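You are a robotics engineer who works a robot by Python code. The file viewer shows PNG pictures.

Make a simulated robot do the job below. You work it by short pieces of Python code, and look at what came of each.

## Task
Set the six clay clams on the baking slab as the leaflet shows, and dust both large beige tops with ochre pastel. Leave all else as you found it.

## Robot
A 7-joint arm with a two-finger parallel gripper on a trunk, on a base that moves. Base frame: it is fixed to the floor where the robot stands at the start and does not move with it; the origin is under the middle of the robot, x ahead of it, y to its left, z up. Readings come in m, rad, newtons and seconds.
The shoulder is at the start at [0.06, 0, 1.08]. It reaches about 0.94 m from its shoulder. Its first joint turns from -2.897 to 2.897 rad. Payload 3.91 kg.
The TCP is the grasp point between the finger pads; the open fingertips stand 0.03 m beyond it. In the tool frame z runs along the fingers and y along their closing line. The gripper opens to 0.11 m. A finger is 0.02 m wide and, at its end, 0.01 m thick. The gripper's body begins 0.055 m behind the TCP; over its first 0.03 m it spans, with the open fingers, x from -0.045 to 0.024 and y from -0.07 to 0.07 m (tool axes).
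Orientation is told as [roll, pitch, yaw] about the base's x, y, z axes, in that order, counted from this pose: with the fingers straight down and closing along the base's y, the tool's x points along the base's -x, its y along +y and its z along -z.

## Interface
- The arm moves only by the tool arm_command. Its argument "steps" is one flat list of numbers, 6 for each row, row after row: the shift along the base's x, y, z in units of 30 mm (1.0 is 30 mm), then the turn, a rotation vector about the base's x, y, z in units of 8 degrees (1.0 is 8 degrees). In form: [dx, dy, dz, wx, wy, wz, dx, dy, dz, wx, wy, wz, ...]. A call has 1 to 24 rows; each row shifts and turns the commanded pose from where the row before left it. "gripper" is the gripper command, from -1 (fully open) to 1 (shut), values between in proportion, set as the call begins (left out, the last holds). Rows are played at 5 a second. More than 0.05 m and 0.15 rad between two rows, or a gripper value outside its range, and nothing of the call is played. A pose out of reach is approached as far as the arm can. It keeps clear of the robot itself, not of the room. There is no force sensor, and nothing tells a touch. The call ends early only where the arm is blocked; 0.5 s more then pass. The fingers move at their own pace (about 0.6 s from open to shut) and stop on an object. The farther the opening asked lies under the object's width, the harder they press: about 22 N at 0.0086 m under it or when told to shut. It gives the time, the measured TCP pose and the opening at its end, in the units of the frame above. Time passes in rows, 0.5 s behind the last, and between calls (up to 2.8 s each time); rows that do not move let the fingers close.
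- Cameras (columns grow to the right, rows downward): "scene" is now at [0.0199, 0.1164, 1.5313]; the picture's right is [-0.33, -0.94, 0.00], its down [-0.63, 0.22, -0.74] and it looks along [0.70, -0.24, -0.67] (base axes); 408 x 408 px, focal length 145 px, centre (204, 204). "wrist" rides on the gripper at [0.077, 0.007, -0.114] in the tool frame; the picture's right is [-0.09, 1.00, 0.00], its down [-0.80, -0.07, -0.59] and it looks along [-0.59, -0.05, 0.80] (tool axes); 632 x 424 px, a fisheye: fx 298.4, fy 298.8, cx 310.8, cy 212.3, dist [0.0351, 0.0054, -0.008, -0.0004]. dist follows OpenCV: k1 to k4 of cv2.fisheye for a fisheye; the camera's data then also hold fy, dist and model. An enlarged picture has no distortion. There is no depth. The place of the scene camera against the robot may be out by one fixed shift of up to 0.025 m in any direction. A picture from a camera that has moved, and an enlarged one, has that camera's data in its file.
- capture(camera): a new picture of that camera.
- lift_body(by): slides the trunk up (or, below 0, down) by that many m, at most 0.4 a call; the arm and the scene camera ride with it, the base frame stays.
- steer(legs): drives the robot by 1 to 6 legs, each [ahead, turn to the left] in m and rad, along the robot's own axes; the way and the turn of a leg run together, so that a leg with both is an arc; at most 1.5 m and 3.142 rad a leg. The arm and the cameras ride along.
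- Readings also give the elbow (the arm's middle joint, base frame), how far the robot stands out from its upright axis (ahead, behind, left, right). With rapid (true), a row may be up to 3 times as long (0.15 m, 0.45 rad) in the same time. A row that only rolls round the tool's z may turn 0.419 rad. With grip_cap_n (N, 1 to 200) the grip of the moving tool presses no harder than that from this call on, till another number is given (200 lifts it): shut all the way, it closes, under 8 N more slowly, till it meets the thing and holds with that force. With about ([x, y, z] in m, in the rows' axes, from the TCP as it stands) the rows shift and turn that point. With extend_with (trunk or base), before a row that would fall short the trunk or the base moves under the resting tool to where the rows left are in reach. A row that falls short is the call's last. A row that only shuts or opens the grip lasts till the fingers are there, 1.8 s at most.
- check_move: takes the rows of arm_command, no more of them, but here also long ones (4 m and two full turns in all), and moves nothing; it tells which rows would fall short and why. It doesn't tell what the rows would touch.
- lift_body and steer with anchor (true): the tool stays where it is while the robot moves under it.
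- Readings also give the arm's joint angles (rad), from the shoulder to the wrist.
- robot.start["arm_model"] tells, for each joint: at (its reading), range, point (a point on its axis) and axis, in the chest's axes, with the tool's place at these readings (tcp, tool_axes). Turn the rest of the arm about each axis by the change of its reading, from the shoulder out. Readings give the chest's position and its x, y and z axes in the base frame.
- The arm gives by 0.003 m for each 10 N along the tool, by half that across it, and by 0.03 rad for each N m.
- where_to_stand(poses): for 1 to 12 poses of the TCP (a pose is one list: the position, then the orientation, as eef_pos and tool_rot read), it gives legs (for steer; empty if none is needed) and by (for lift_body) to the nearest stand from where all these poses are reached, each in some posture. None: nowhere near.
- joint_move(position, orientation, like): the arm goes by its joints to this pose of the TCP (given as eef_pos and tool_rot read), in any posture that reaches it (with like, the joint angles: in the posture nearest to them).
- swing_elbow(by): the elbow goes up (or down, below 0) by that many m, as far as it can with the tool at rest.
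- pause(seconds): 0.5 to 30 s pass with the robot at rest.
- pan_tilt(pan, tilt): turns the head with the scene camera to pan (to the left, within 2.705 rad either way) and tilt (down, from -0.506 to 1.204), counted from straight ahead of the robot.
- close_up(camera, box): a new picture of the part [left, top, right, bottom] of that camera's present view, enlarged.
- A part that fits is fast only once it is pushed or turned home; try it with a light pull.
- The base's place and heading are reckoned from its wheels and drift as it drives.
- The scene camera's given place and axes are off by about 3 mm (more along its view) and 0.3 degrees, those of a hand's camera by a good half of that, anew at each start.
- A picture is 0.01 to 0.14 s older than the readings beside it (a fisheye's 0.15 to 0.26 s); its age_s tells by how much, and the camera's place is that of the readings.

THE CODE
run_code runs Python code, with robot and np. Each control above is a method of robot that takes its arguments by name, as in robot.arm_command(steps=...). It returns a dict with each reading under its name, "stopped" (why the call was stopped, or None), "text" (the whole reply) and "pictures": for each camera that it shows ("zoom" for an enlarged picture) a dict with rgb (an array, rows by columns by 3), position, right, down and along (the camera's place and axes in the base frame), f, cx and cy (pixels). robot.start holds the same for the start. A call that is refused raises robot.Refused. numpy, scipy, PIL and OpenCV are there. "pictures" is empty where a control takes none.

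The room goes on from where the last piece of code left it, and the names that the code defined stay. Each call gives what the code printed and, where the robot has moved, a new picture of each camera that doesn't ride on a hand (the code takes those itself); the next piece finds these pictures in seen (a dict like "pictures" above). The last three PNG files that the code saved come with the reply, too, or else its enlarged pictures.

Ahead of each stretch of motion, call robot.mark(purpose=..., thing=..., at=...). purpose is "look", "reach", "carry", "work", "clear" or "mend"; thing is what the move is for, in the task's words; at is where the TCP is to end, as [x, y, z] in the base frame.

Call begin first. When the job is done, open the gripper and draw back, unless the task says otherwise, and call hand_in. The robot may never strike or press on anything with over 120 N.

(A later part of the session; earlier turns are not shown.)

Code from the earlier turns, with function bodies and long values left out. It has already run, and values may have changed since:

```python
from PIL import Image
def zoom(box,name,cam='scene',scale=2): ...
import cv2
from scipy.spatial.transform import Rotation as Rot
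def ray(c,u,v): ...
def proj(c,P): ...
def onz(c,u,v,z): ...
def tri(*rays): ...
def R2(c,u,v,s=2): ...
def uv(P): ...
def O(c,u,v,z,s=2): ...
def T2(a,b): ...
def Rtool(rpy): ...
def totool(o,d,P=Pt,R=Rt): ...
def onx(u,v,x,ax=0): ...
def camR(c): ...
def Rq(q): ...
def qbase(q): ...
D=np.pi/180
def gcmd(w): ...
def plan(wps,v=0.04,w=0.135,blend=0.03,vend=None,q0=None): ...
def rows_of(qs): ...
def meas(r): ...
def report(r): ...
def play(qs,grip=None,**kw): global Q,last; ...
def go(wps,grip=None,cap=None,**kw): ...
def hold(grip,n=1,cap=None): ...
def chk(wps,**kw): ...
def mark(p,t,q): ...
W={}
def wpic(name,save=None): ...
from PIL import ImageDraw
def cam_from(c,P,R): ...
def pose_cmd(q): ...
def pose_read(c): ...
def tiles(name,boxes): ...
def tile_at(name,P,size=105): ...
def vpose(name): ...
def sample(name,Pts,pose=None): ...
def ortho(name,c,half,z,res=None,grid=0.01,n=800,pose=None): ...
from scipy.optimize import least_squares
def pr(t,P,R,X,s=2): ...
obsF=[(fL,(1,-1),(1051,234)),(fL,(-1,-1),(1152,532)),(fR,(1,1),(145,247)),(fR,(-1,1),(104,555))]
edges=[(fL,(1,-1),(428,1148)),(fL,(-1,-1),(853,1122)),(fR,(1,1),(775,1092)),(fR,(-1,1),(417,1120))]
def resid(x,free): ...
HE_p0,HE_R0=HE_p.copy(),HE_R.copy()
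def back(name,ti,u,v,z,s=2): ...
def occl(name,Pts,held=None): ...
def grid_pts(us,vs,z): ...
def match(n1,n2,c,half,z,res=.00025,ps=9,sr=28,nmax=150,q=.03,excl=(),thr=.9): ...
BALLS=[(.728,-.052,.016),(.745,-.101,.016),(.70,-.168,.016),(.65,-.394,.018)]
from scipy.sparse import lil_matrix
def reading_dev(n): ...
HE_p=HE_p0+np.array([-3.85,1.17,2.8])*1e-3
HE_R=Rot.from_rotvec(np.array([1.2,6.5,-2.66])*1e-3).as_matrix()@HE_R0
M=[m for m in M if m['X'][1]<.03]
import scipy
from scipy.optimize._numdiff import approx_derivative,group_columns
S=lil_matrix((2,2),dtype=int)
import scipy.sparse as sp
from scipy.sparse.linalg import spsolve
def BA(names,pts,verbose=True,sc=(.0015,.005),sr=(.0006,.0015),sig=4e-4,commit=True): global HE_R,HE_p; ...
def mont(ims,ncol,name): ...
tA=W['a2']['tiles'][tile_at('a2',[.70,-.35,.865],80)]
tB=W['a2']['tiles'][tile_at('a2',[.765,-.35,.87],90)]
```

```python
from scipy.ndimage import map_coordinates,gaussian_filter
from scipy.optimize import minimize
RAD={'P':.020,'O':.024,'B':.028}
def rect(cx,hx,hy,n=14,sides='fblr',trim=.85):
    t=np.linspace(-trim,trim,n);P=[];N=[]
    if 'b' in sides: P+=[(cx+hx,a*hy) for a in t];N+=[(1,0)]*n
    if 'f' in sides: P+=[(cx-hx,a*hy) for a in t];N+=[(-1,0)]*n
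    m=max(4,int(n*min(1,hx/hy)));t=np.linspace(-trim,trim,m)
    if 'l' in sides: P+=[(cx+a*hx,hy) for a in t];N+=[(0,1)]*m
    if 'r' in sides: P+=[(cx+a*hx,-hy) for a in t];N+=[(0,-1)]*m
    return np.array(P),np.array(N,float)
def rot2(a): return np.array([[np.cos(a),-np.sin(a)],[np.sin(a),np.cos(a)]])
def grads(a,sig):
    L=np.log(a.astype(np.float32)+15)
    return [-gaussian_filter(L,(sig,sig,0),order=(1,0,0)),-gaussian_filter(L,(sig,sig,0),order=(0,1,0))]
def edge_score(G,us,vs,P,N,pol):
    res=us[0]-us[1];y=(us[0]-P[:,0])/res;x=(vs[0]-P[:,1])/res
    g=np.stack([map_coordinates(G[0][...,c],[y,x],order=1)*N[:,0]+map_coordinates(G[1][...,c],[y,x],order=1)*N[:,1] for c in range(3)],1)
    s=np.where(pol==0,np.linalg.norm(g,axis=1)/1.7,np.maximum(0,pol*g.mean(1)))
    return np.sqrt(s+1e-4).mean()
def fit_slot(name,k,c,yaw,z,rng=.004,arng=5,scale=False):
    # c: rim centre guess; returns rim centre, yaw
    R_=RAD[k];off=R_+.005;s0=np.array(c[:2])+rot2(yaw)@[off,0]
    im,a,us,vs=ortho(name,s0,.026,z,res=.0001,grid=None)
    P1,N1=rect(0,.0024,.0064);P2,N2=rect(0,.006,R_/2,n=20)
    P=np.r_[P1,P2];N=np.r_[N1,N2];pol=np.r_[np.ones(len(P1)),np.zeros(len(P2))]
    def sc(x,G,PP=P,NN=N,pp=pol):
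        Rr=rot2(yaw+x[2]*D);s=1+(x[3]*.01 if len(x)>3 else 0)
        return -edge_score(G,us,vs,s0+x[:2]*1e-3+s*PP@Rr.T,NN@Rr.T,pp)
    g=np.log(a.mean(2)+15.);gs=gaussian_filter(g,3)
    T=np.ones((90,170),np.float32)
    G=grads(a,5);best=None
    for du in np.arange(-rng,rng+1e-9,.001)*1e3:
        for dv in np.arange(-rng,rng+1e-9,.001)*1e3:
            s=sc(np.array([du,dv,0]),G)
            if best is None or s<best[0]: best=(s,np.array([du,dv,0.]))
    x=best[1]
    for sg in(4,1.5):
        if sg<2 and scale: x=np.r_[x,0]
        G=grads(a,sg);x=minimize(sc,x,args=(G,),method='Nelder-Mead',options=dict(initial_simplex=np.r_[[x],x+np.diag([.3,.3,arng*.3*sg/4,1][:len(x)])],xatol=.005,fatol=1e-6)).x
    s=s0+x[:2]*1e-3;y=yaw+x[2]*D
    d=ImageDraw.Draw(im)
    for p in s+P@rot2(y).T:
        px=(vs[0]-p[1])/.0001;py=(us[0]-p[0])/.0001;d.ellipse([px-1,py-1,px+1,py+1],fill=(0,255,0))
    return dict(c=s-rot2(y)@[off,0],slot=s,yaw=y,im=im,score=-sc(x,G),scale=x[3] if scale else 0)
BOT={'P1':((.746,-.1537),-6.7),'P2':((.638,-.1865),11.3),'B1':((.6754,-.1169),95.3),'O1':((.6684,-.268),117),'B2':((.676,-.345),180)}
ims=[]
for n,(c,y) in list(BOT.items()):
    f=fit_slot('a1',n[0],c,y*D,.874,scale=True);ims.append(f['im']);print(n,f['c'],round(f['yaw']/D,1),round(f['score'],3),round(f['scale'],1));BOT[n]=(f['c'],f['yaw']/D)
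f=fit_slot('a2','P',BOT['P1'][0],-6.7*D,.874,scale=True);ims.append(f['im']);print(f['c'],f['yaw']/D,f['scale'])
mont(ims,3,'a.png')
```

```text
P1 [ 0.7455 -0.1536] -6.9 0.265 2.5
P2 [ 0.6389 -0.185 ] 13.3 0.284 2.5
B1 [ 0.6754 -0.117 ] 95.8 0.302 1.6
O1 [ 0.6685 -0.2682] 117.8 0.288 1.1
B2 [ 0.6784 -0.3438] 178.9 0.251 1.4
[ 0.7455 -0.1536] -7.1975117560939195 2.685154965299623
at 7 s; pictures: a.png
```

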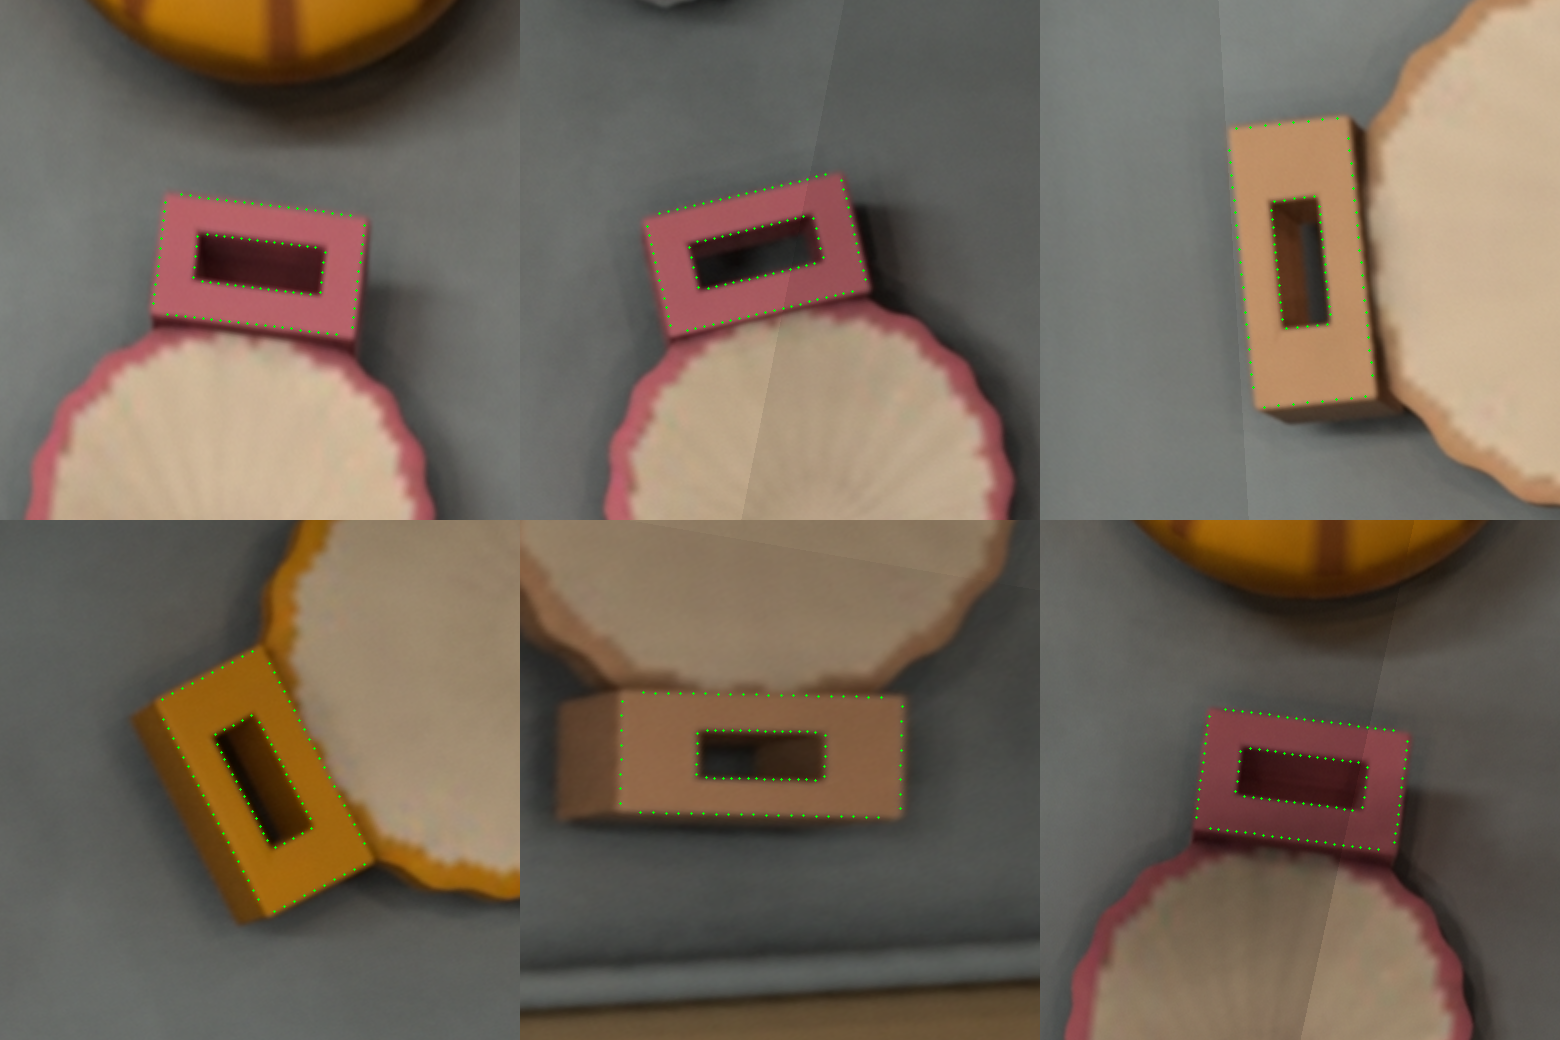

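```python
go([[.7462,-.1540,.8935,-7*D]],grip=.052,v=.025)
wpic('a3','a.png');
tiles('a3',[[250,115,370,235],[130,60,260,190],[370,60,500,190],[0,90,130,220],[110,150,240,280],[380,160,500,280]])
f=fit_slot('a3','P',BOT['P1'][0],-7*D,.874,scale=True);print(f['c'],f['yaw']/D,f['scale'])
Image.fromarray(W['a3']['tiles'][0]['rgb']).resize((948,948),Image.LANCZOS).save('b.png')
mont([Image.fromarray(W['a3']['tiles'][i]['rgb']) for i in(4,5)],2,'c.png')
```

```text
t 7.8 cmd [ 0.7462 -0.154   0.8935] [-7.  0.  0.] | meas-cmd mm [-0.9  0.4  1.1] rot mrad [-1.5 -3.8  0.2] grip 0.052 stopped None
   joints [0.005, 0.808, -0.407, 1.621, 0.407, 0.796, -0.461] elbow [ 0.5062 -0.0163  1.3157] chest z 1.0808
[ 0.7442 -0.1539] -7.178623196720359 -0.28865171060784034
at 8 s; pictures: scene, a.png, b.png, c.png
```

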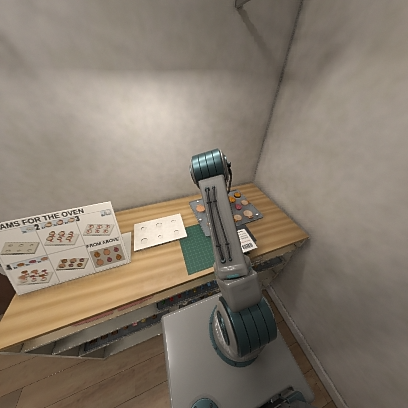

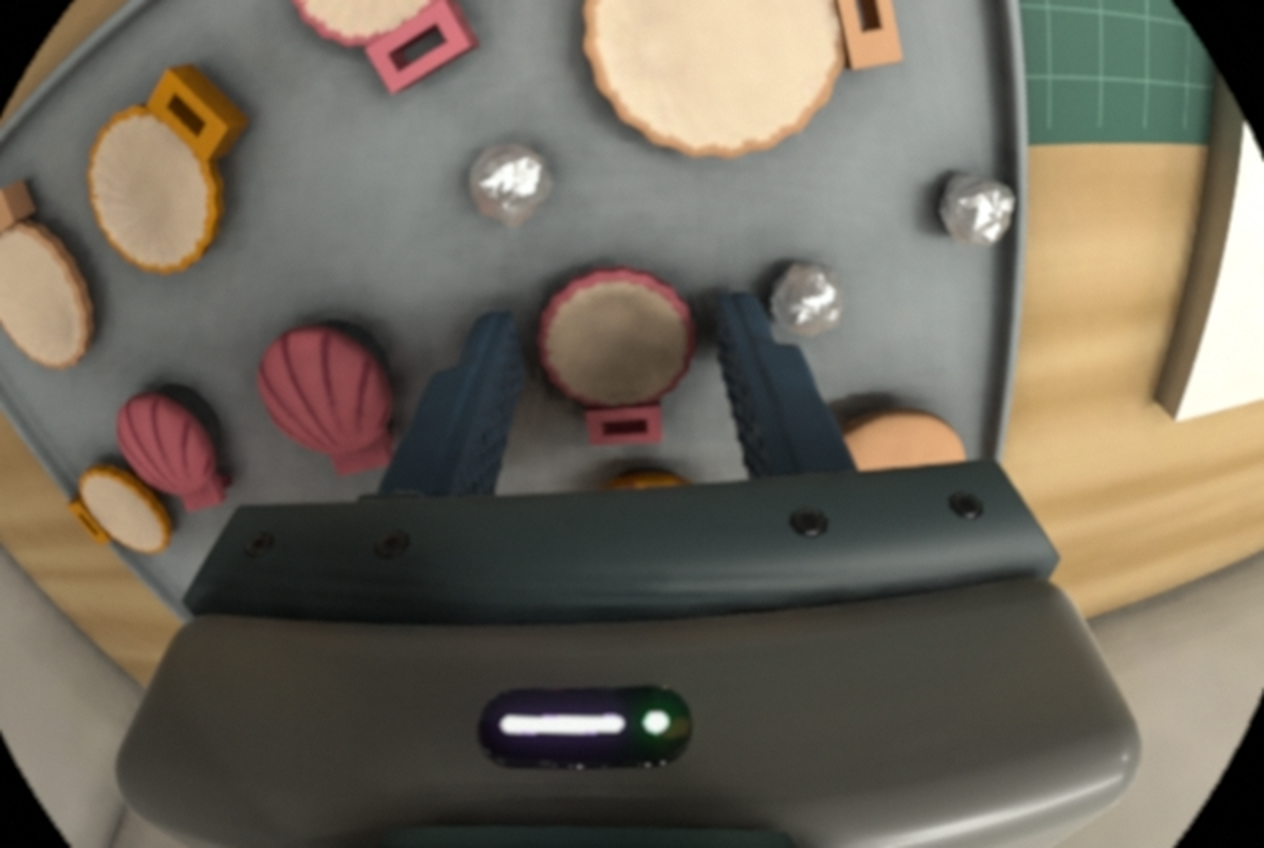

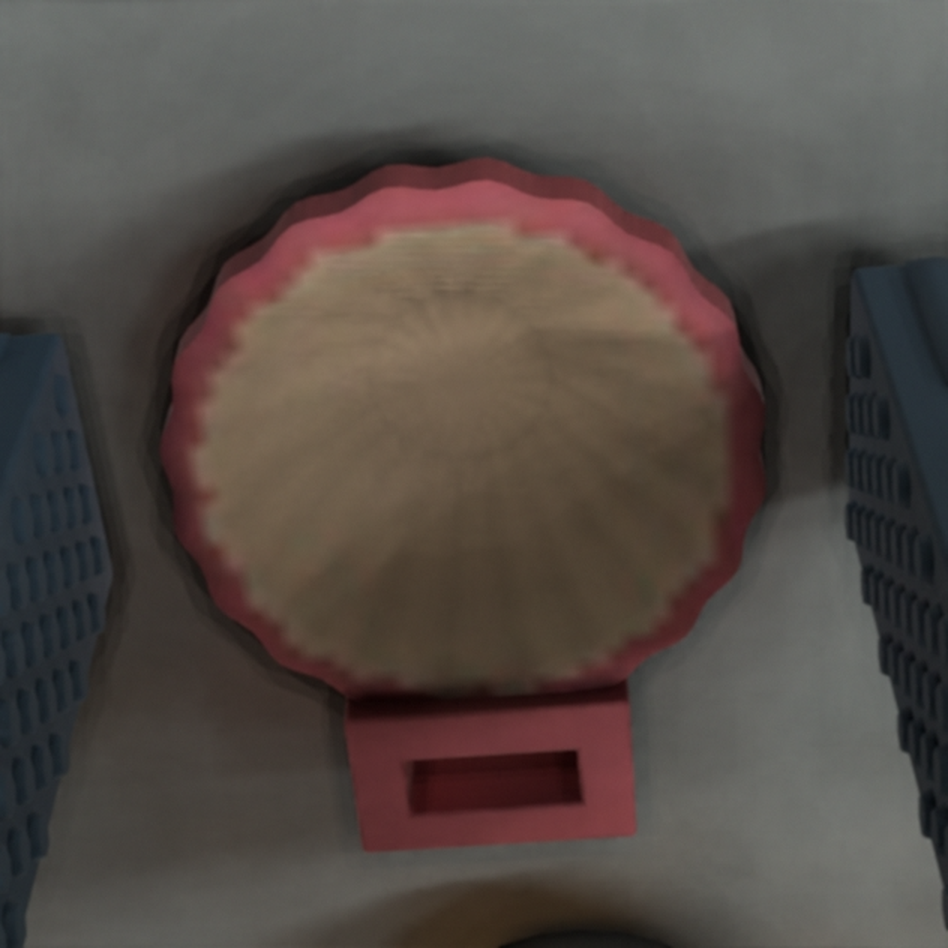

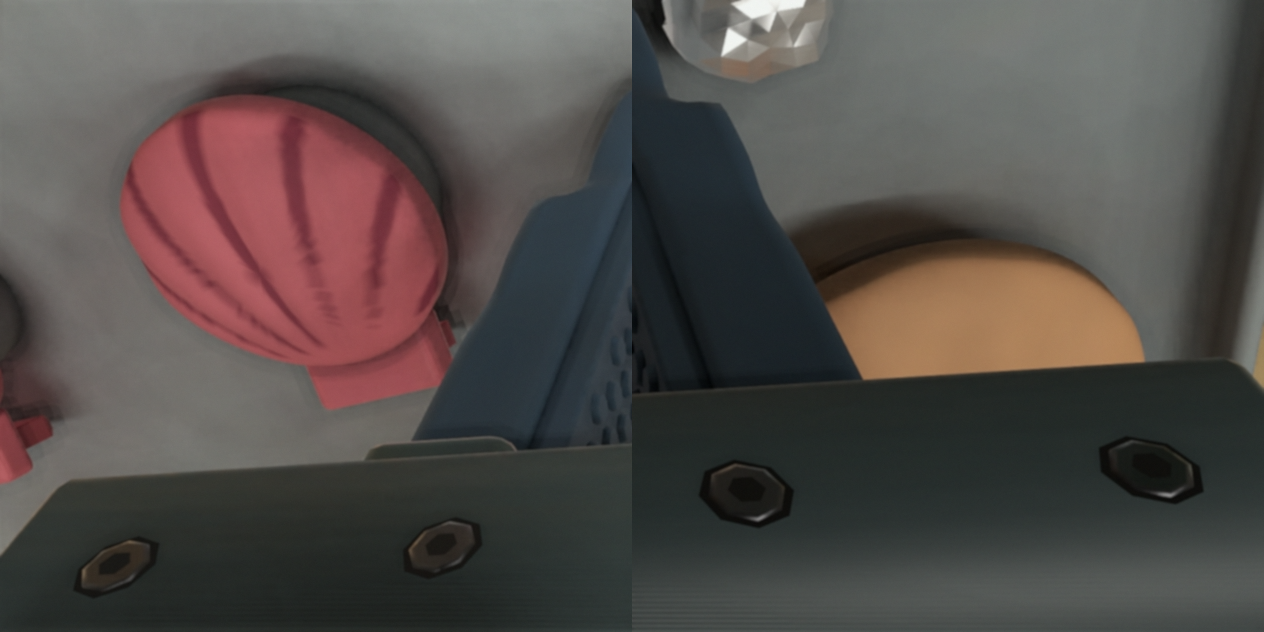

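```python
def setread(n):
    d=np.mean(reading_dev(n),0)*.85;W[n]['dev']=d;q=W[n]['Q'];Rt_=Rot.from_rotvec(d[3:]).as_matrix()@Rq(q)
    W[n]['pose']=(q[:3]+d[:3]+Rt_@HE_p,Rt_@HE_R)
setread('a3')
i1=tile_at('a3',[.760,-.312,.868],50);i2=tile_at('a3',[.763,-.238,.868],60)
for i,n in((i1,'a.png'),(i2,'b.png')): Image.fromarray(W['a3']['tiles'][i]['rgb']).resize((948,948),Image.LANCZOS).save(n)
tiles('a3',[[150,0,280,100],[280,0,460,100],[490,0,620,110],[30,20,140,140]])
M23=match('a2','a3',(.72,-.2),(.08,.2),.872,excl=BALLS,res=.0002)+match('a2','a3',(.70,0),(.03,.05),.8523,res=.0002)
M13=match('a1','a3',(.72,-.2),(.08,.2),.872,excl=BALLS)
print(len(M23),len(M13))
PTS=[m for m in M if m['res']<2]+M23+M13
x=BA(['a1','a2','a3'],PTS)
print(np.array(sorted([list(m['X']) for m in M23+M13 if m['res']<1.5],key=lambda p:p[1])))
```

```text
58 21
HE [-3.84  1.47  3.27  2.61  6.88 -1.71 -0.46 -0.29  0.32] median res 0.38 n 238 its 36
a1 dev [-1.6 -2.2  0.1 -2.   4.7  5.4] read [-0.5 -1.4  1.  -1.   3.5  5.7]
a2 dev [-0.1  0.7  0.8 -2.8 -1.5  1.3] read [-1.1  0.6  0.7 -4.4 -0.6  0.3]
a3 dev [-0.8  0.4  1.6 -3.6 -1.4  0.1] read [-1.2 -0.4  1.1 -2.8 -2.1  1.7]
{}
[[ 0.7502 -0.3729  0.8648]
 [ 0.7029 -0.3333  0.8637]
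 [ 0.6529 -0.3323  0.8646]
 [ 0.6524 -0.3323  0.8688]
 [ 0.6514 -0.3316  0.8612]
 [ 0.654  -0.3304  0.8688]
 [ 0.7414 -0.298   0.8726]
 [ 0.6615 -0.291   0.8694]
 [ 0.6617 -0.2909  0.8691]
 [ 0.6597 -0.2896  0.8694]
 [ 0.6506 -0.2486  0.8711]
 [ 0.7411 -0.2485  0.8803]
 [ 0.6505 -0.2482  0.8715]
 [ 0.6489 -0.245   0.8714]
 [ 0.6688 -0.2446  0.869 ]
 [ 0.6694 -0.2443  0.8656]
 [ 0.6612 -0.2428  0.8713]
 [ 0.6611 -0.2427  0.8715]
 [ 0.6697 -0.242   0.8649]
 [ 0.6594 -0.2397  0.8714]
 [ 0.6595 -0.2394  0.8714]
 [ 0.6628 -0.2336  0.871 ]
 [ 0.663  -0.2336  0.8714]
 [ 0.7411 -0.2333  0.8797]
 [ 0.7369 -0.2204  0.873 ]
 [ 0.6515 -0.2029  0.8656]
 [ 0.6588 -0.1918  0.8702]
 [ 0.6591 -0.1915  0.8708]
 [ 0.6707 -0.1884  0.8707]
 [ 0.6627 -0.1864  0.8709]
 [ 0.6627 -0.1859  0.8721]
 [ 0.6665 -0.1856  0.8708]
 [ 0.6667 -0.1853  0.8715]
 [ 0.6563 -0.1821  0.8686]
 [ 0.6599 -0.1749  0.8701]
 [ 0.6602 -0.1746  0.8718]
 [ 0.6639 -0.1739  0.8701]
 [ 0.6639 -0.1737  0.8709]
 [ 0.7453 -0.1724  0.868 ]
 [ 0.7543 -0.1714  0.8685]
 [ 0.6661 -0.1694  0.8696]
 [ 0.7313 -0.1673  0.8657]
 [ 0.731  -0.1672  0.865 ]
 [ 0.7344 -0.167   0.8692]
 [ 0.726  -0.1568  0.8651]
 [ 0.7708 -0.1513  0.8704]
 [ 0.766  -0.1466  0.8705]
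 [ 0.689  -0.1427  0.8683]
 [ 0.7011 -0.1302  0.8672]
 [ 0.6865 -0.0894  0.8697]
 [ 0.6866 -0.0888  0.8688]
 [ 0.6783 -0.0856  0.8725]
 [ 0.6783 -0.0848  0.8706]
 [ 0.6779 -0.0815  0.8714]
 [ 0.678  -0.0813  0.8709]
 [ 0.6852 -0.0769  0.8711]
 [ 0.7216 -0.0402  0.853 ]
 [ 0.6928 -0.0202  0.8505]
 [ 0.7079 -0.0201  0.8504]
 [ 0.6928 -0.0001  0.8503]
 [ 0.7079 -0.0001  0.8503]
 [ 0.7077  0.02    0.8501]]
at 8 s; pictures: a.png, b.png
```

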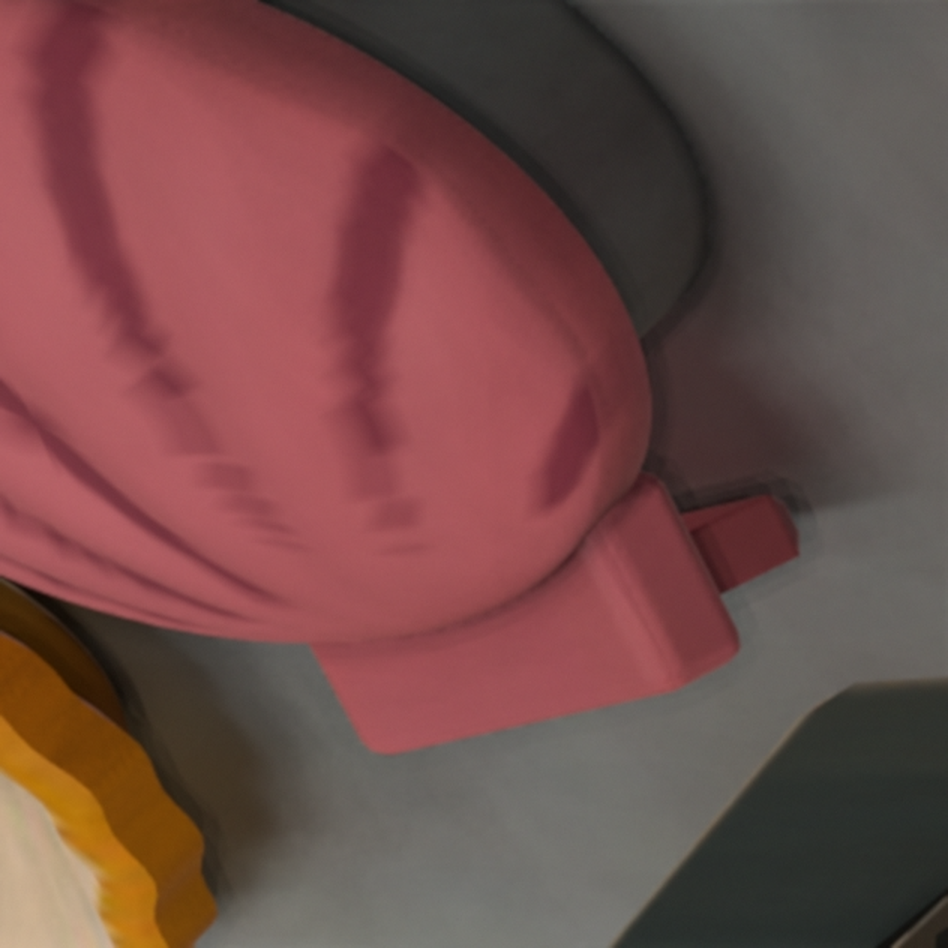

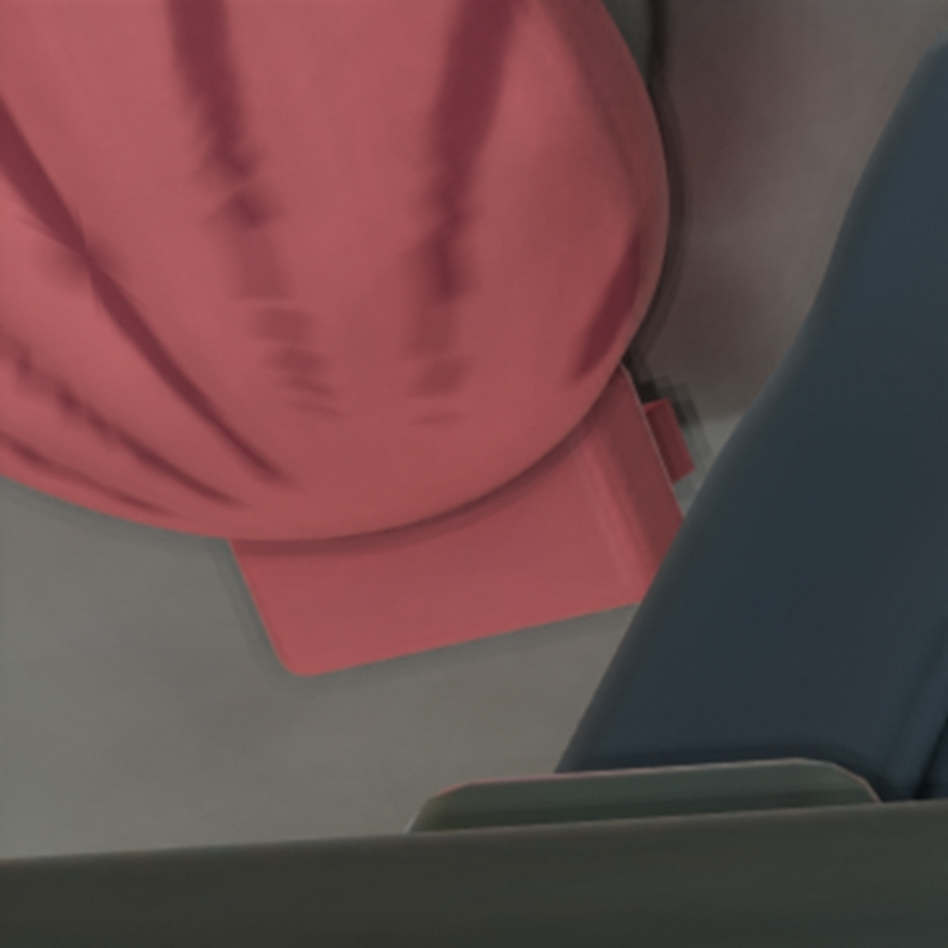

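```python
go([[.7462,-.1540,.890,-7*D]])
hold(0.0,1,cap=10)
wpic('a4');setread('a4');tiles('a4',[[250,115,370,240]])
f=fit_slot('a4','P',BOT['P1'][0],-7*D,.871,scale=True);print(f['c'],f['yaw']/D,f['scale'])
Image.fromarray(W['a4']['tiles'][0]['rgb']).resize((948,948),Image.LANCZOS).save('b.png')
```

```text
t 8.5 cmd [ 0.7462 -0.154   0.89  ] [-7.  0.  0.] | meas-cmd mm [-0.  -0.5  0.4] rot mrad [-2.5 -3.7  0.2] grip 0.052 stopped None
   joints [0.009, 0.815, -0.403, 1.618, 0.41, 0.791, -0.463] elbow [ 0.5088 -0.0144  1.3169] chest z 1.0808
t 9.7 cmd [ 0.7462 -0.154   0.89  ] [-7.  0.  0.] | meas-cmd mm [ 0.  -0.5  0.1] rot mrad [-2.5 -3.7  0.2] grip 0.0415 stopped None
   joints [0.009, 0.817, -0.403, 1.616, 0.41, 0.791, -0.463] elbow [ 0.5088 -0.0144  1.3169] chest z 1.0808
[ 0.7455 -0.1547] -6.977622559139811 2.7866882069310113
at 10 s; pictures: scene, b.png
```

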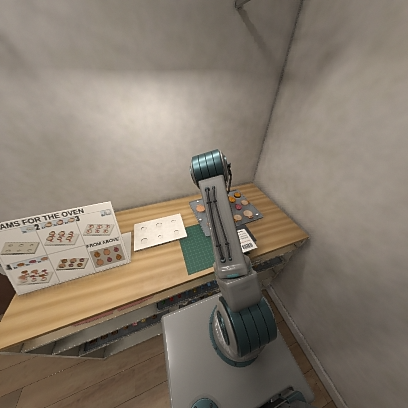

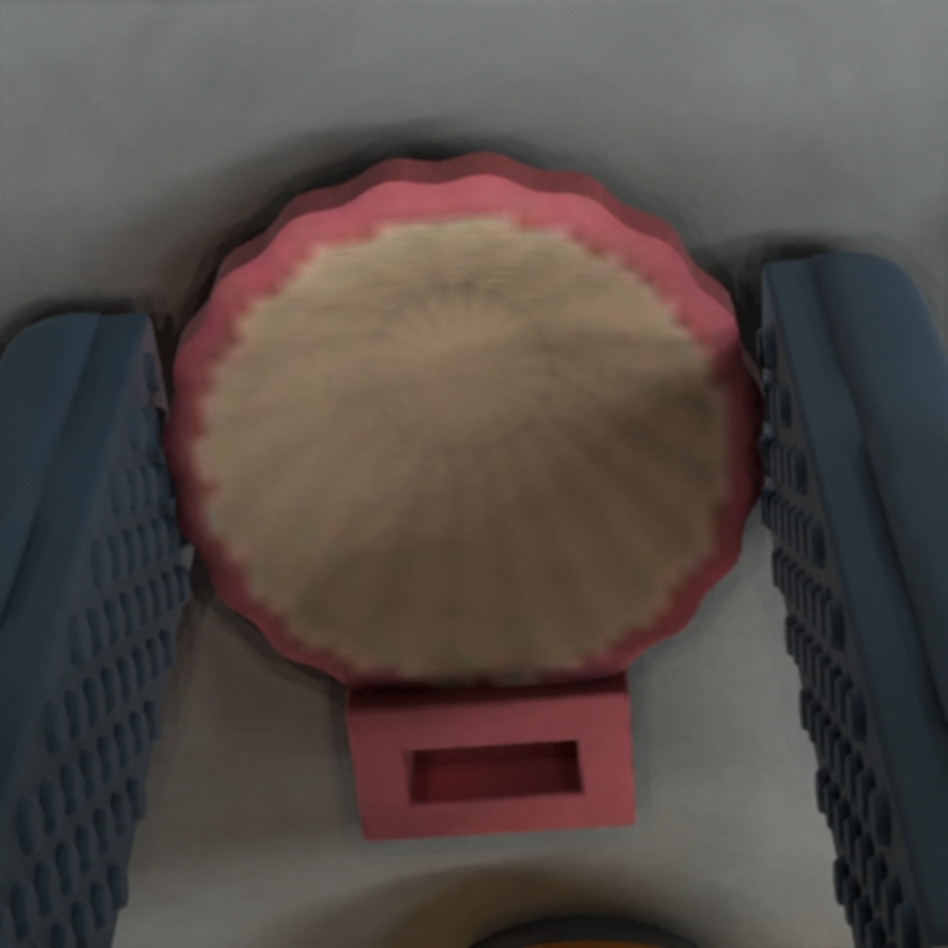

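```python
def fit_circle(name,c,r,z,rng=.004,fitr=True,arc=None,pol=0,res=.0001):
    im,a,us,vs=ortho(name,c,r+.008,z,res=res,grid=None)
    t=np.linspace(0,2*np.pi,90,endpoint=False) if arc is None else np.linspace(arc[0]*D,arc[1]*D,60)
    N=np.c_[np.cos(t),np.sin(t)]
    def sc(x,G): return -edge_score(G,us,vs,np.array(c[:2])+x[:2]*1e-3+(r+(x[2]*1e-3 if fitr else 0))*N,N,np.full(len(N),pol))
    G=grads(a,.0005/res);c_=[(sc(np.array([i,j,0]),G),i,j) for i in np.arange(-rng,rng+1e-9,.0005)*1e3 for j in np.arange(-rng,rng+1e-9,.0005)*1e3]
    x=np.array(list(min(c_)[1:])+[0.])
    for sg in(.0003,.00015):
        G=grads(a,max(1,sg/res));x=minimize(sc,x,args=(G,),method='Nelder-Mead',options=dict(initial_simplex=np.r_[[x],x+np.eye(3)*.25],xatol=.005,fatol=1e-6)).x
    cc=np.array(c[:2])+x[:2]*1e-3;rr=r+(x[2]*1e-3 if fitr else 0);d=ImageDraw.Draw(im)
    for p in cc+rr*N:
        px=(vs[0]-p[1])/res;py=(us[0]-p[0])/res;d.ellipse([px-1,py-1,px+1,py+1],fill=(0,255,0))
    return dict(c=cc,r=rr,im=im,score=-sc(x,G))
f=fit_circle('a1',(.769,.108),.0122,.865,rng=.008,pol=1);print(f['c'],f['r'])
h=f['c']
mark('carry','pink clam bottom',[h[0],h[1],.90])
go([[.7462,-.154,.955,-7*D],[h[0],h[1],.975,0]],blend=.04)
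wpic('b1','a.png');setread('b1')
tiles('b1',[[250,115,370,240]]+[[x,y,x+120,y+120] for y in(0,100) for x in(150,260,370,480)])
W['b1']['held']=((-.034,-.024,.018),(.024,.024,.042))
ortho('b1',(.735,.19),(.11,.16),.865,n=1280,grid=.02)[0].save('b.png')
```

```text
[0.7659 0.1038] 0.012844811737484148
t 12.2 cmd [0.7659 0.1038 0.975 ] [0. 0. 0.] | meas-cmd mm [0.6 2.5 0.8] rot mrad [-0. -2. -3.] grip 0.0415 stopped None
   joints [-0.473, 0.7, -0.435, 1.545, 0.335, 0.969, -0.056] elbow [0.4533 0.1133 1.3487] chest z 1.079
at 12 s; pictures: scene, a.png, b.png
```

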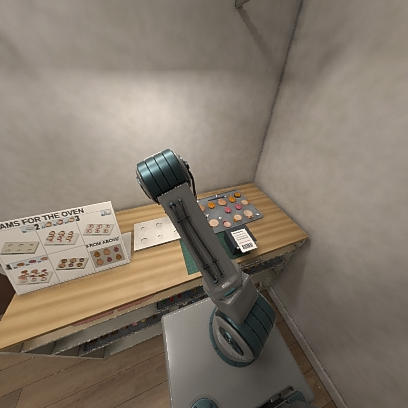

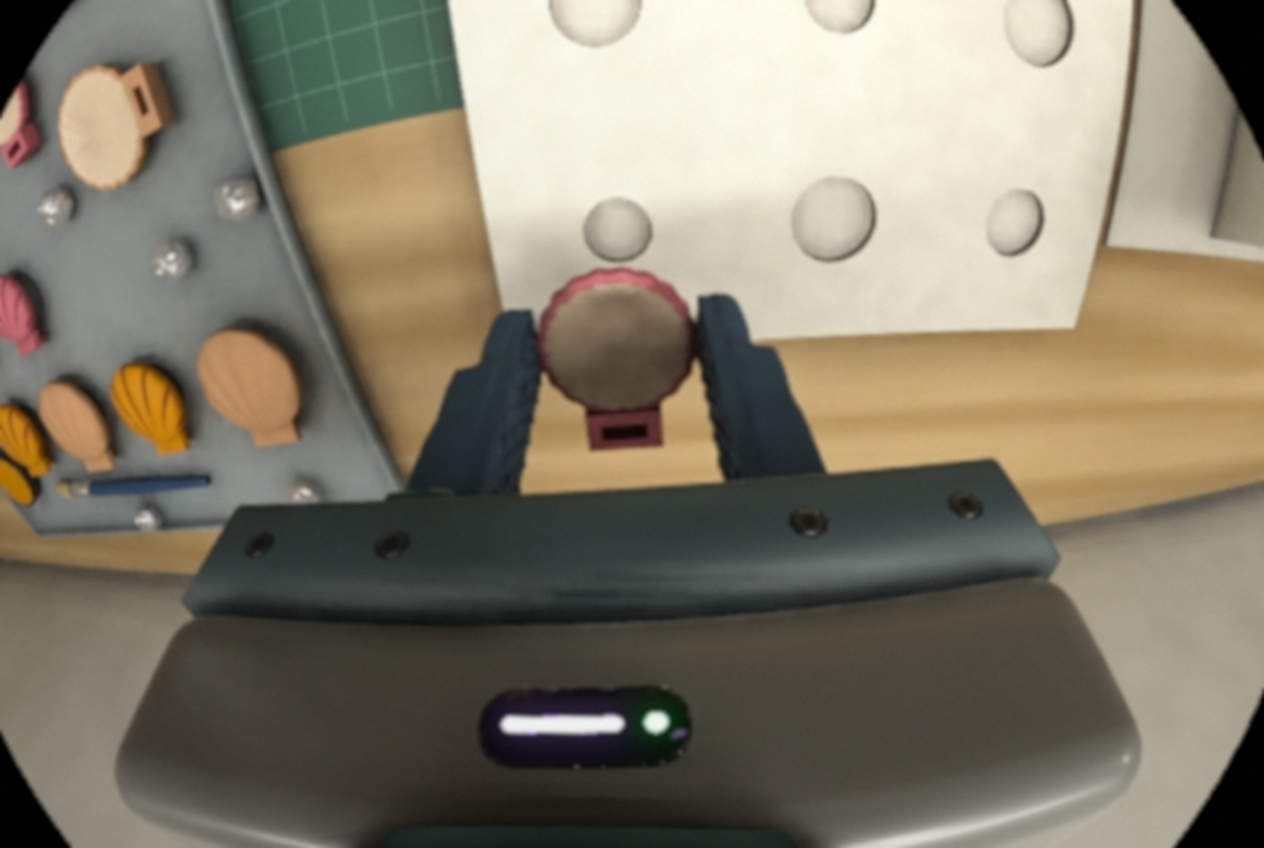

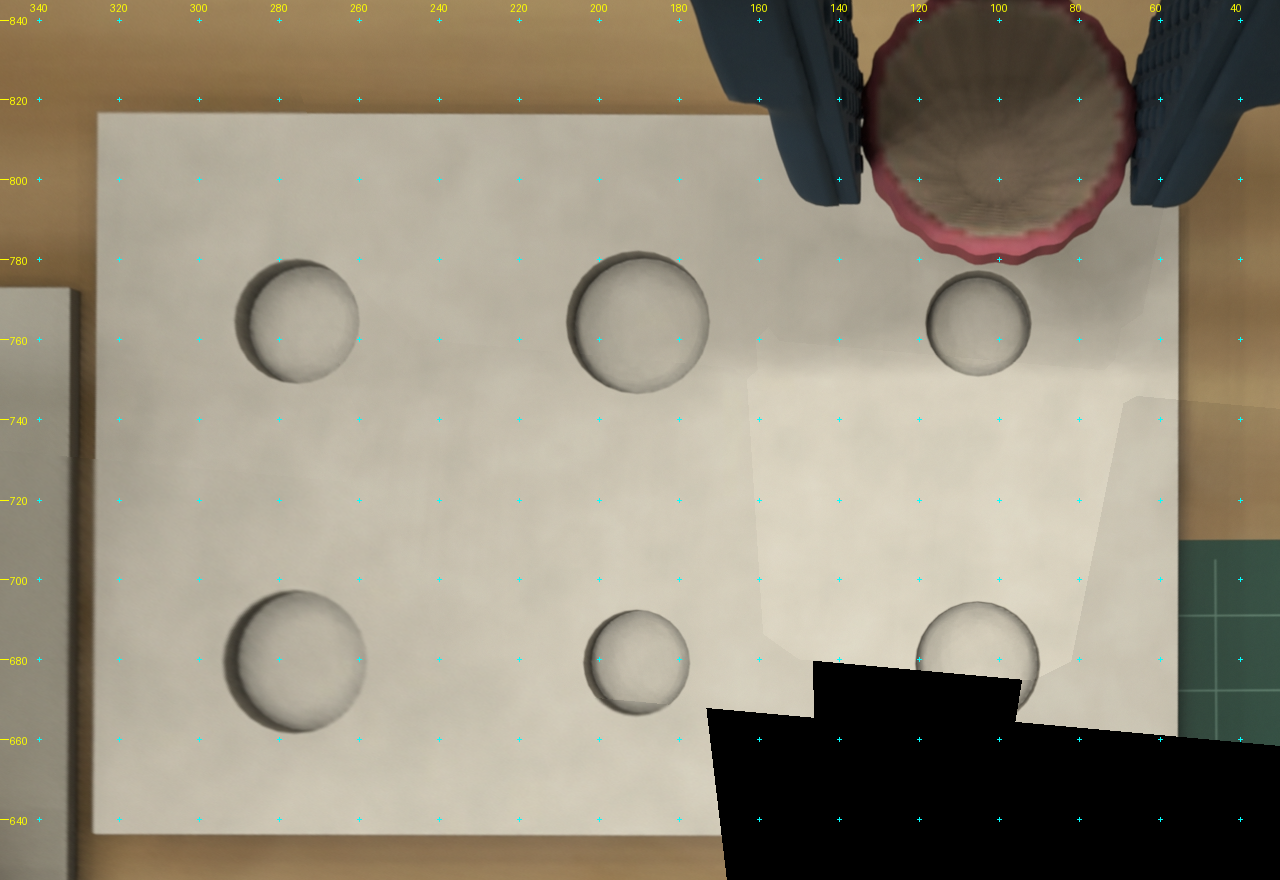

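```python
def best_tile(v,P,R,X,margin=14):
    bi=np.full(len(X),-1);bs=np.full(len(X),-1.)
    for i,t in enumerate(v.get('tiles',[])):
        p=proj(cam_from(t,P,R),X);h,w=t['rgb'].shape[:2]
        m=np.minimum(np.minimum(p[:,0],w-1-p[:,0]),np.minimum(p[:,1],h-1-p[:,1]))
        s=np.where(m>margin,np.minimum(m,60)/30.+t['f']/1e3,-2);k=s>bs;bi[k]=i;bs[k]=s[k]
    return bi
def find_edges(name,X,N,pol,rng,pose=None,ming=1.2):
    # X n x3, N n x3; returns rays (camera frame) of the found edge, ok
    v=W[name];P,R=pose or vpose(name);bi=best_tile(v,P,R,X)
    s=np.linspace(-rng,rng,61);rays=np.zeros((len(X),3));ok=np.zeros(len(X),bool);offs=np.zeros(len(X))
    for i in set(bi)-{-1}:
        k=np.where(bi==i)[0];t=v['tiles'][i];c=cam_from(t,P,R)
        Tn=np.cross(N[k],[0,0,1.]);prof=0
        for w_ in(-.0003,0,.0003):
            G=X[k,None]+s[None,:,None]*N[k,None]+w_*Tn[:,None];p=(proj(c,G)-.5).astype(np.float32)
            prof=prof+cv2.remap(t['rgb'].astype(np.float32),p[...,0],p[...,1],cv2.INTER_LINEAR,borderMode=cv2.BORDER_REPLICATE)/3
        step=s[1]-s[0];g=gaussian_filter(prof,(0,max(1,.00008/step),0),order=(0,1,0),mode='nearest')/step*1e-4
        e=np.where(pol[k,None]==0,np.linalg.norm(g,axis=2)/1.7,pol[k,None]*g.mean(2))
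        j=e[:,2:-2].argmax(1)+2;r_=np.arange(len(k));a,b,cc=e[r_,j-1],e[r_,j],e[r_,j+1]
        good=(b>ming)&(b>=a)&(b>=cc);o=s[j]+step*.5*(a-cc)/np.minimum(a-2*b+cc,-1e-9)
        d=(X[k]+o[:,None]*N[k]-P)@R;rays[k]=d/np.linalg.norm(d,axis=1)[:,None];ok[k]=good;offs[k]=o
    return rays,ok,offs
SL=dict(c=np.array([.7265,.1905]),yaw=0.,z=.8653)
HOL={'BL':(.038,.085,'O'),'BM':(.038,0,'B'),'BR':(.038,-.085,'P'),'FL':(-.047,.085,'B'),'FM':(-.047,0,'P'),'FR':(-.047,-.085,'O')}
HR={'P':.0130,'O':.0154,'B':.0178}
PLACED={}
def hole(n): return SL['c']+rot2(SL['yaw'])@np.array(HOL[n][:2])
def slab_model():
    P,N=rect(0,.09,.135,n=60,trim=.97);X=[np.c_[SL['c']+P@rot2(SL['yaw']).T,np.full(len(P),SL['z'])]];NN=[np.c_[N@rot2(SL['yaw']).T,np.zeros(len(N))]];pol=[np.full(len(P),-1)];tag=['edge']*len(P)
    for n,(a,b,k) in HOL.items():
        if n in PLACED: continue
        t=np.linspace(0,2*np.pi,36,endpoint=False);N=np.c_[np.cos(t),np.sin(t),0*t]
        X.append(np.r_[hole(n),SL['z']]+HR[k]*N);NN.append(N);pol.append(np.ones(36));tag+=[n]*36
    for n,p in PLACED.items():
        if p.get('closed') or p.get('skip'): continue
        k=HOL[n][2];P,N=rect(RAD[k]+.005,.0024,.0064,n=10,trim=.8)
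        X.append(np.c_[p['c']+P@rot2(p['yaw']).T,np.full(len(P),p['z'])]);NN.append(np.c_[N@rot2(p['yaw']).T,np.zeros(len(N))]);pol.append(np.ones(len(P)));tag+=['s'+n]*len(P)
    return np.concatenate(X),np.concatenate(NN),np.concatenate(pol),np.array(tag)
def devpose(q,d):
    Rt_=Rot.from_rotvec(d[3:]).as_matrix()@Rq(q);return q[:3]+d[:3]+Rt_@HE_p,Rt_@HE_R
def blocked(name,X):
    m=occl(name,X);P,R=vpose(name)
    for n,p in PLACED.items():
        k=HOL[n][2]
        for z in(.868,.88)+((.89,.90) if p.get('closed') else (.888,) if p.get('ball') else ()):
            Y=P+(X-P)*((z-P[2])/(X[:,2]-P[2]))[:,None]
            inside=(np.hypot(*(Y[:,:2]-p['c']).T)<RAD[k]+.002)|((X[:,2]<.87)&(np.hypot(*(Y[:,:2]-p['c']-[RAD[k]+.004,0]).T)<.018))
            m|=inside&(X[:,2]<z-.003)
    return m
def locate(name,verbose=True,model=None):
    v=W[name];rd=np.mean(reading_dev(name),0);d=v.get('dev',rd).copy();X,N,pol,tag=model or slab_model()
    v['pose']=devpose(v['Q'],d);vis=~blocked(name,X);X,N,pol,tag=X[vis],N[vis],pol[vis],tag[vis]
    for rng,sig in((.003,.0004),(.0012,.00015),(.0006,.0001)):
        rays,ok,_=find_edges(name,X,N,pol,rng)
        def f(x,raw=False):
            P,R=devpose(v['Q'],x);dd=rays[ok]@R.T;Y=P+dd*((X[ok,2]-P[2])/dd[:,2])[:,None];r=((Y-X[ok])*N[ok]).sum(1)
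            if raw: return r
            r=r/sig;r=np.sign(r)*np.sqrt(2*np.log1p(r*r/2))*.5
            return np.r_[r,(x-rd)/np.repeat([.0012,.002],3)]
        s=least_squares(f,d,x_scale=1e-3);d=s.x;v['pose']=devpose(v['Q'],d)
    v['dev']=d;r=f(d,True);C=np.linalg.inv(s.jac.T@s.jac)
    if verbose: print(name,'dev',(d*1e3).round(2),'read',(rd*1e3).round(1),'sd',(np.sqrt(np.diag(C))*1e3).round(2)[:3],'res mm %.3f'%(np.median(np.abs(r))*1e3),{str(t):int((tag[ok]==t).sum()) for t in set(tag[ok])})
    return r,tag[ok],N[ok]
def tcp_of(name):
    P,R=vpose(name);Rt_=R@HE_R.T;return P-Rt_@HE_p,Rt_
for n,(a,b,k) in HOL.items():
    if n=='FR': continue
    f=fit_circle('b1',hole(n),HR[k],SL['z'],rng=.002,pol=1);print(n,((f['c']-SL['c'])*1e3).round(2),round(f['r']*1e3,2))
r,tag,N=locate('b1')
for t in set(tag):
    k=tag==t
    if t=='edge':
        for nn in((1,0),(-1,0),(0,1),(0,-1)): kk=k&(N[:,:2]@nn>.9);print(nn,kk.sum(),np.median(r[kk])*1e3)
    else: print(t,np.linalg.lstsq(np.c_[N[k,:2],np.ones(k.sum())],r[k],rcond=None)[0]*1e3)
def held_bottom(name,k,dz,rel=0.,c0=(0,0)):
    T,Rt_=tcp_of(name);y=W[name]['Q'][3]
    f=fit_slot(name,k,T[:2]+rot2(y)@np.array(c0),y+rel,T[2]-dz,scale=True,rng=.003)
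    f['rel']=rot2(-y)@(f['c']-T[:2]);print(name,'held: centre',f['c'],'in hand mm',(f['rel']*1e3).round(2),'yaw',round(f['yaw']/D,2),'scale',round(f['scale'],1),'score',round(f['score'],2));return f
dzP=tcp_of('a4')[0][2]-.871;print(dzP)
held_bottom('a4','P',dzP);f=held_bottom('b1','P',dzP);f['im'].save('a.png')
```

```text
BL [38.02 84.94] 15.45
BM [37.79 -0.14] 17.78
BR [ 37.52 -85.13] 13.13
FL [-46.98  85.35] 17.76
FM [-47.18   0.17] 13.18
b1 dev [ 0.53  2.29  1.35 -2.41 -6.12  0.28] read [ 0.7  2.2  1.3  0.2 -2.6 -2.3] sd [0.1  0.08 0.1 ] res mm 0.051 {'FM': 16, 'BL': 36, 'BM': 36, 'edge': 90, 'FL': 23, 'FR': 18, 'BR': 19}
FM [-0.0294  0.0349  0.2161]
BL [-0.0324 -0.038   0.0816]
BM [-0.0048  0.0258  0.0177]
(1, 0) 32 0.0010508495377758997
numpy/_core/fromnumeric.py:3860: RuntimeWarning: Mean of empty slice.
  return _methods._mean(a, axis=axis, dtype=dtype,
numpy/_core/_methods.py:144: RuntimeWarning: invalid value encountered in scalar divide
  ret = ret.dtype.type(ret / rcount)
(-1, 0) 0 nan
(0, 1) 33 0.0032734029228320694
(0, -1) 25 0.008573654451886348
FL [ 0.046  -0.0459 -0.033 ]
FR [-0.0183  0.0364  0.0777]
BR [-0.0633 -0.0126  0.1603]
0.018861771419460327
a4 held: centre [ 0.7455 -0.1546] in hand mm [-0.67 -0.21] yaw -7.13 scale 2.8 score 0.26
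b1 held: centre [0.7658 0.1058] in hand mm [-0.61 -0.26] yaw -0.07 scale 2.5 score 0.33
at 12 s; pictures: a.png
```

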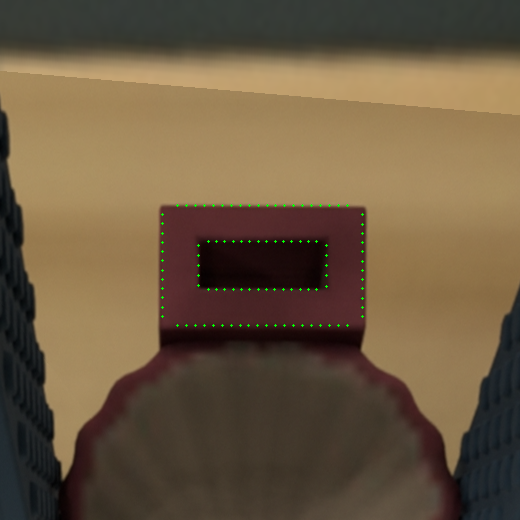

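```python
HR['P']=.01317;HR['O']=.01545;HR['B']=.01778
def slabpic(name,held=None,extra=()):
    wpic(name);setread(name)
    if held: W[name]['held']=held
    tiles(name,[[250,115,370,240]]+[[x,y,x+130,y+125] for y in(0,115) for x in(20,135,365,480)]+[[250,0,380,125]]+list(extra))
def heldbox(k): R_=RAD[k];return ((-R_-.014,-R_-.003,.015),(R_+.003,R_+.003,.042))
h=hole('BR')
go([[h[0]+.0003,h[1]-.001,.906,0]],v=.025)
slabpic('b2',heldbox('P'));locate('b2');f=held_bottom('b2','P',dzP)
print('err mm',(f['c']-h)*1e3)
Image.fromarray(W['b2']['rgb']).resize((1264,848),Image.LANCZOS).save('a.png')
mont([ortho('a1',BOT['P2'][0],.035,.868,n=700)[0],ortho('a1',BOT['B1'][0],.04,.868,n=700)[0]],2,'b.png')
for n in('P2','B1','O1'):
    f1=fit_slot('a1',n[0],BOT[n][0],BOT[n][1]*D,.871,scale=True);f2=fit_circle('a1',f1['c'],RAD[n[0]],.868,rng=.002,arc=(BOT[n][1]+40,BOT[n][1]+320))
    print(n,f1['c'],f1['scale'],rot2(-f1['yaw'])@(f2['c']-f1['c'])*1e3,f2['r'])
```

```text
t 13.6 cmd [0.7648 0.1045 0.906 ] [0. 0. 0.] | meas-cmd mm [ 0.3 -0.1 -1. ] rot mrad [ 2. -0. -3.] grip 0.0415 stopped None
   joints [-0.44, 0.794, -0.386, 1.587, 0.374, 0.831, -0.089] elbow [0.4812 0.1166 1.3203] chest z 1.079
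b2 dev [-1.    1.5   1.68 -0.96 -3.8   0.6 ] read [ 0.5  0.1  0.5  0.8 -0.9 -1.8] sd [0.07 0.05 0.08] res mm 0.036 {'FM': 16, 'BL': 36, 'BM': 36, 'edge': 46, 'FL': 14, 'FR': 16}
b2 held: centre [0.7631 0.1059] in hand mm [-0.72 -0.12] yaw -0.21 scale 2.5 score 0.25
err mm [-1.4267  0.3766]
P2 [ 0.639  -0.1858] 3.6785494974663995 [0.2291 0.1731] 0.02070129383794654
B1 [ 0.6756 -0.1167] 2.833072751771558 [0.2235 0.2305] 0.02860285286567078
O1 [ 0.6686 -0.2697] 2.256321603210851 [ 1.3285 -0.0061] 0.02425308061715731
at 14 s; pictures: scene, a.png, b.png
```

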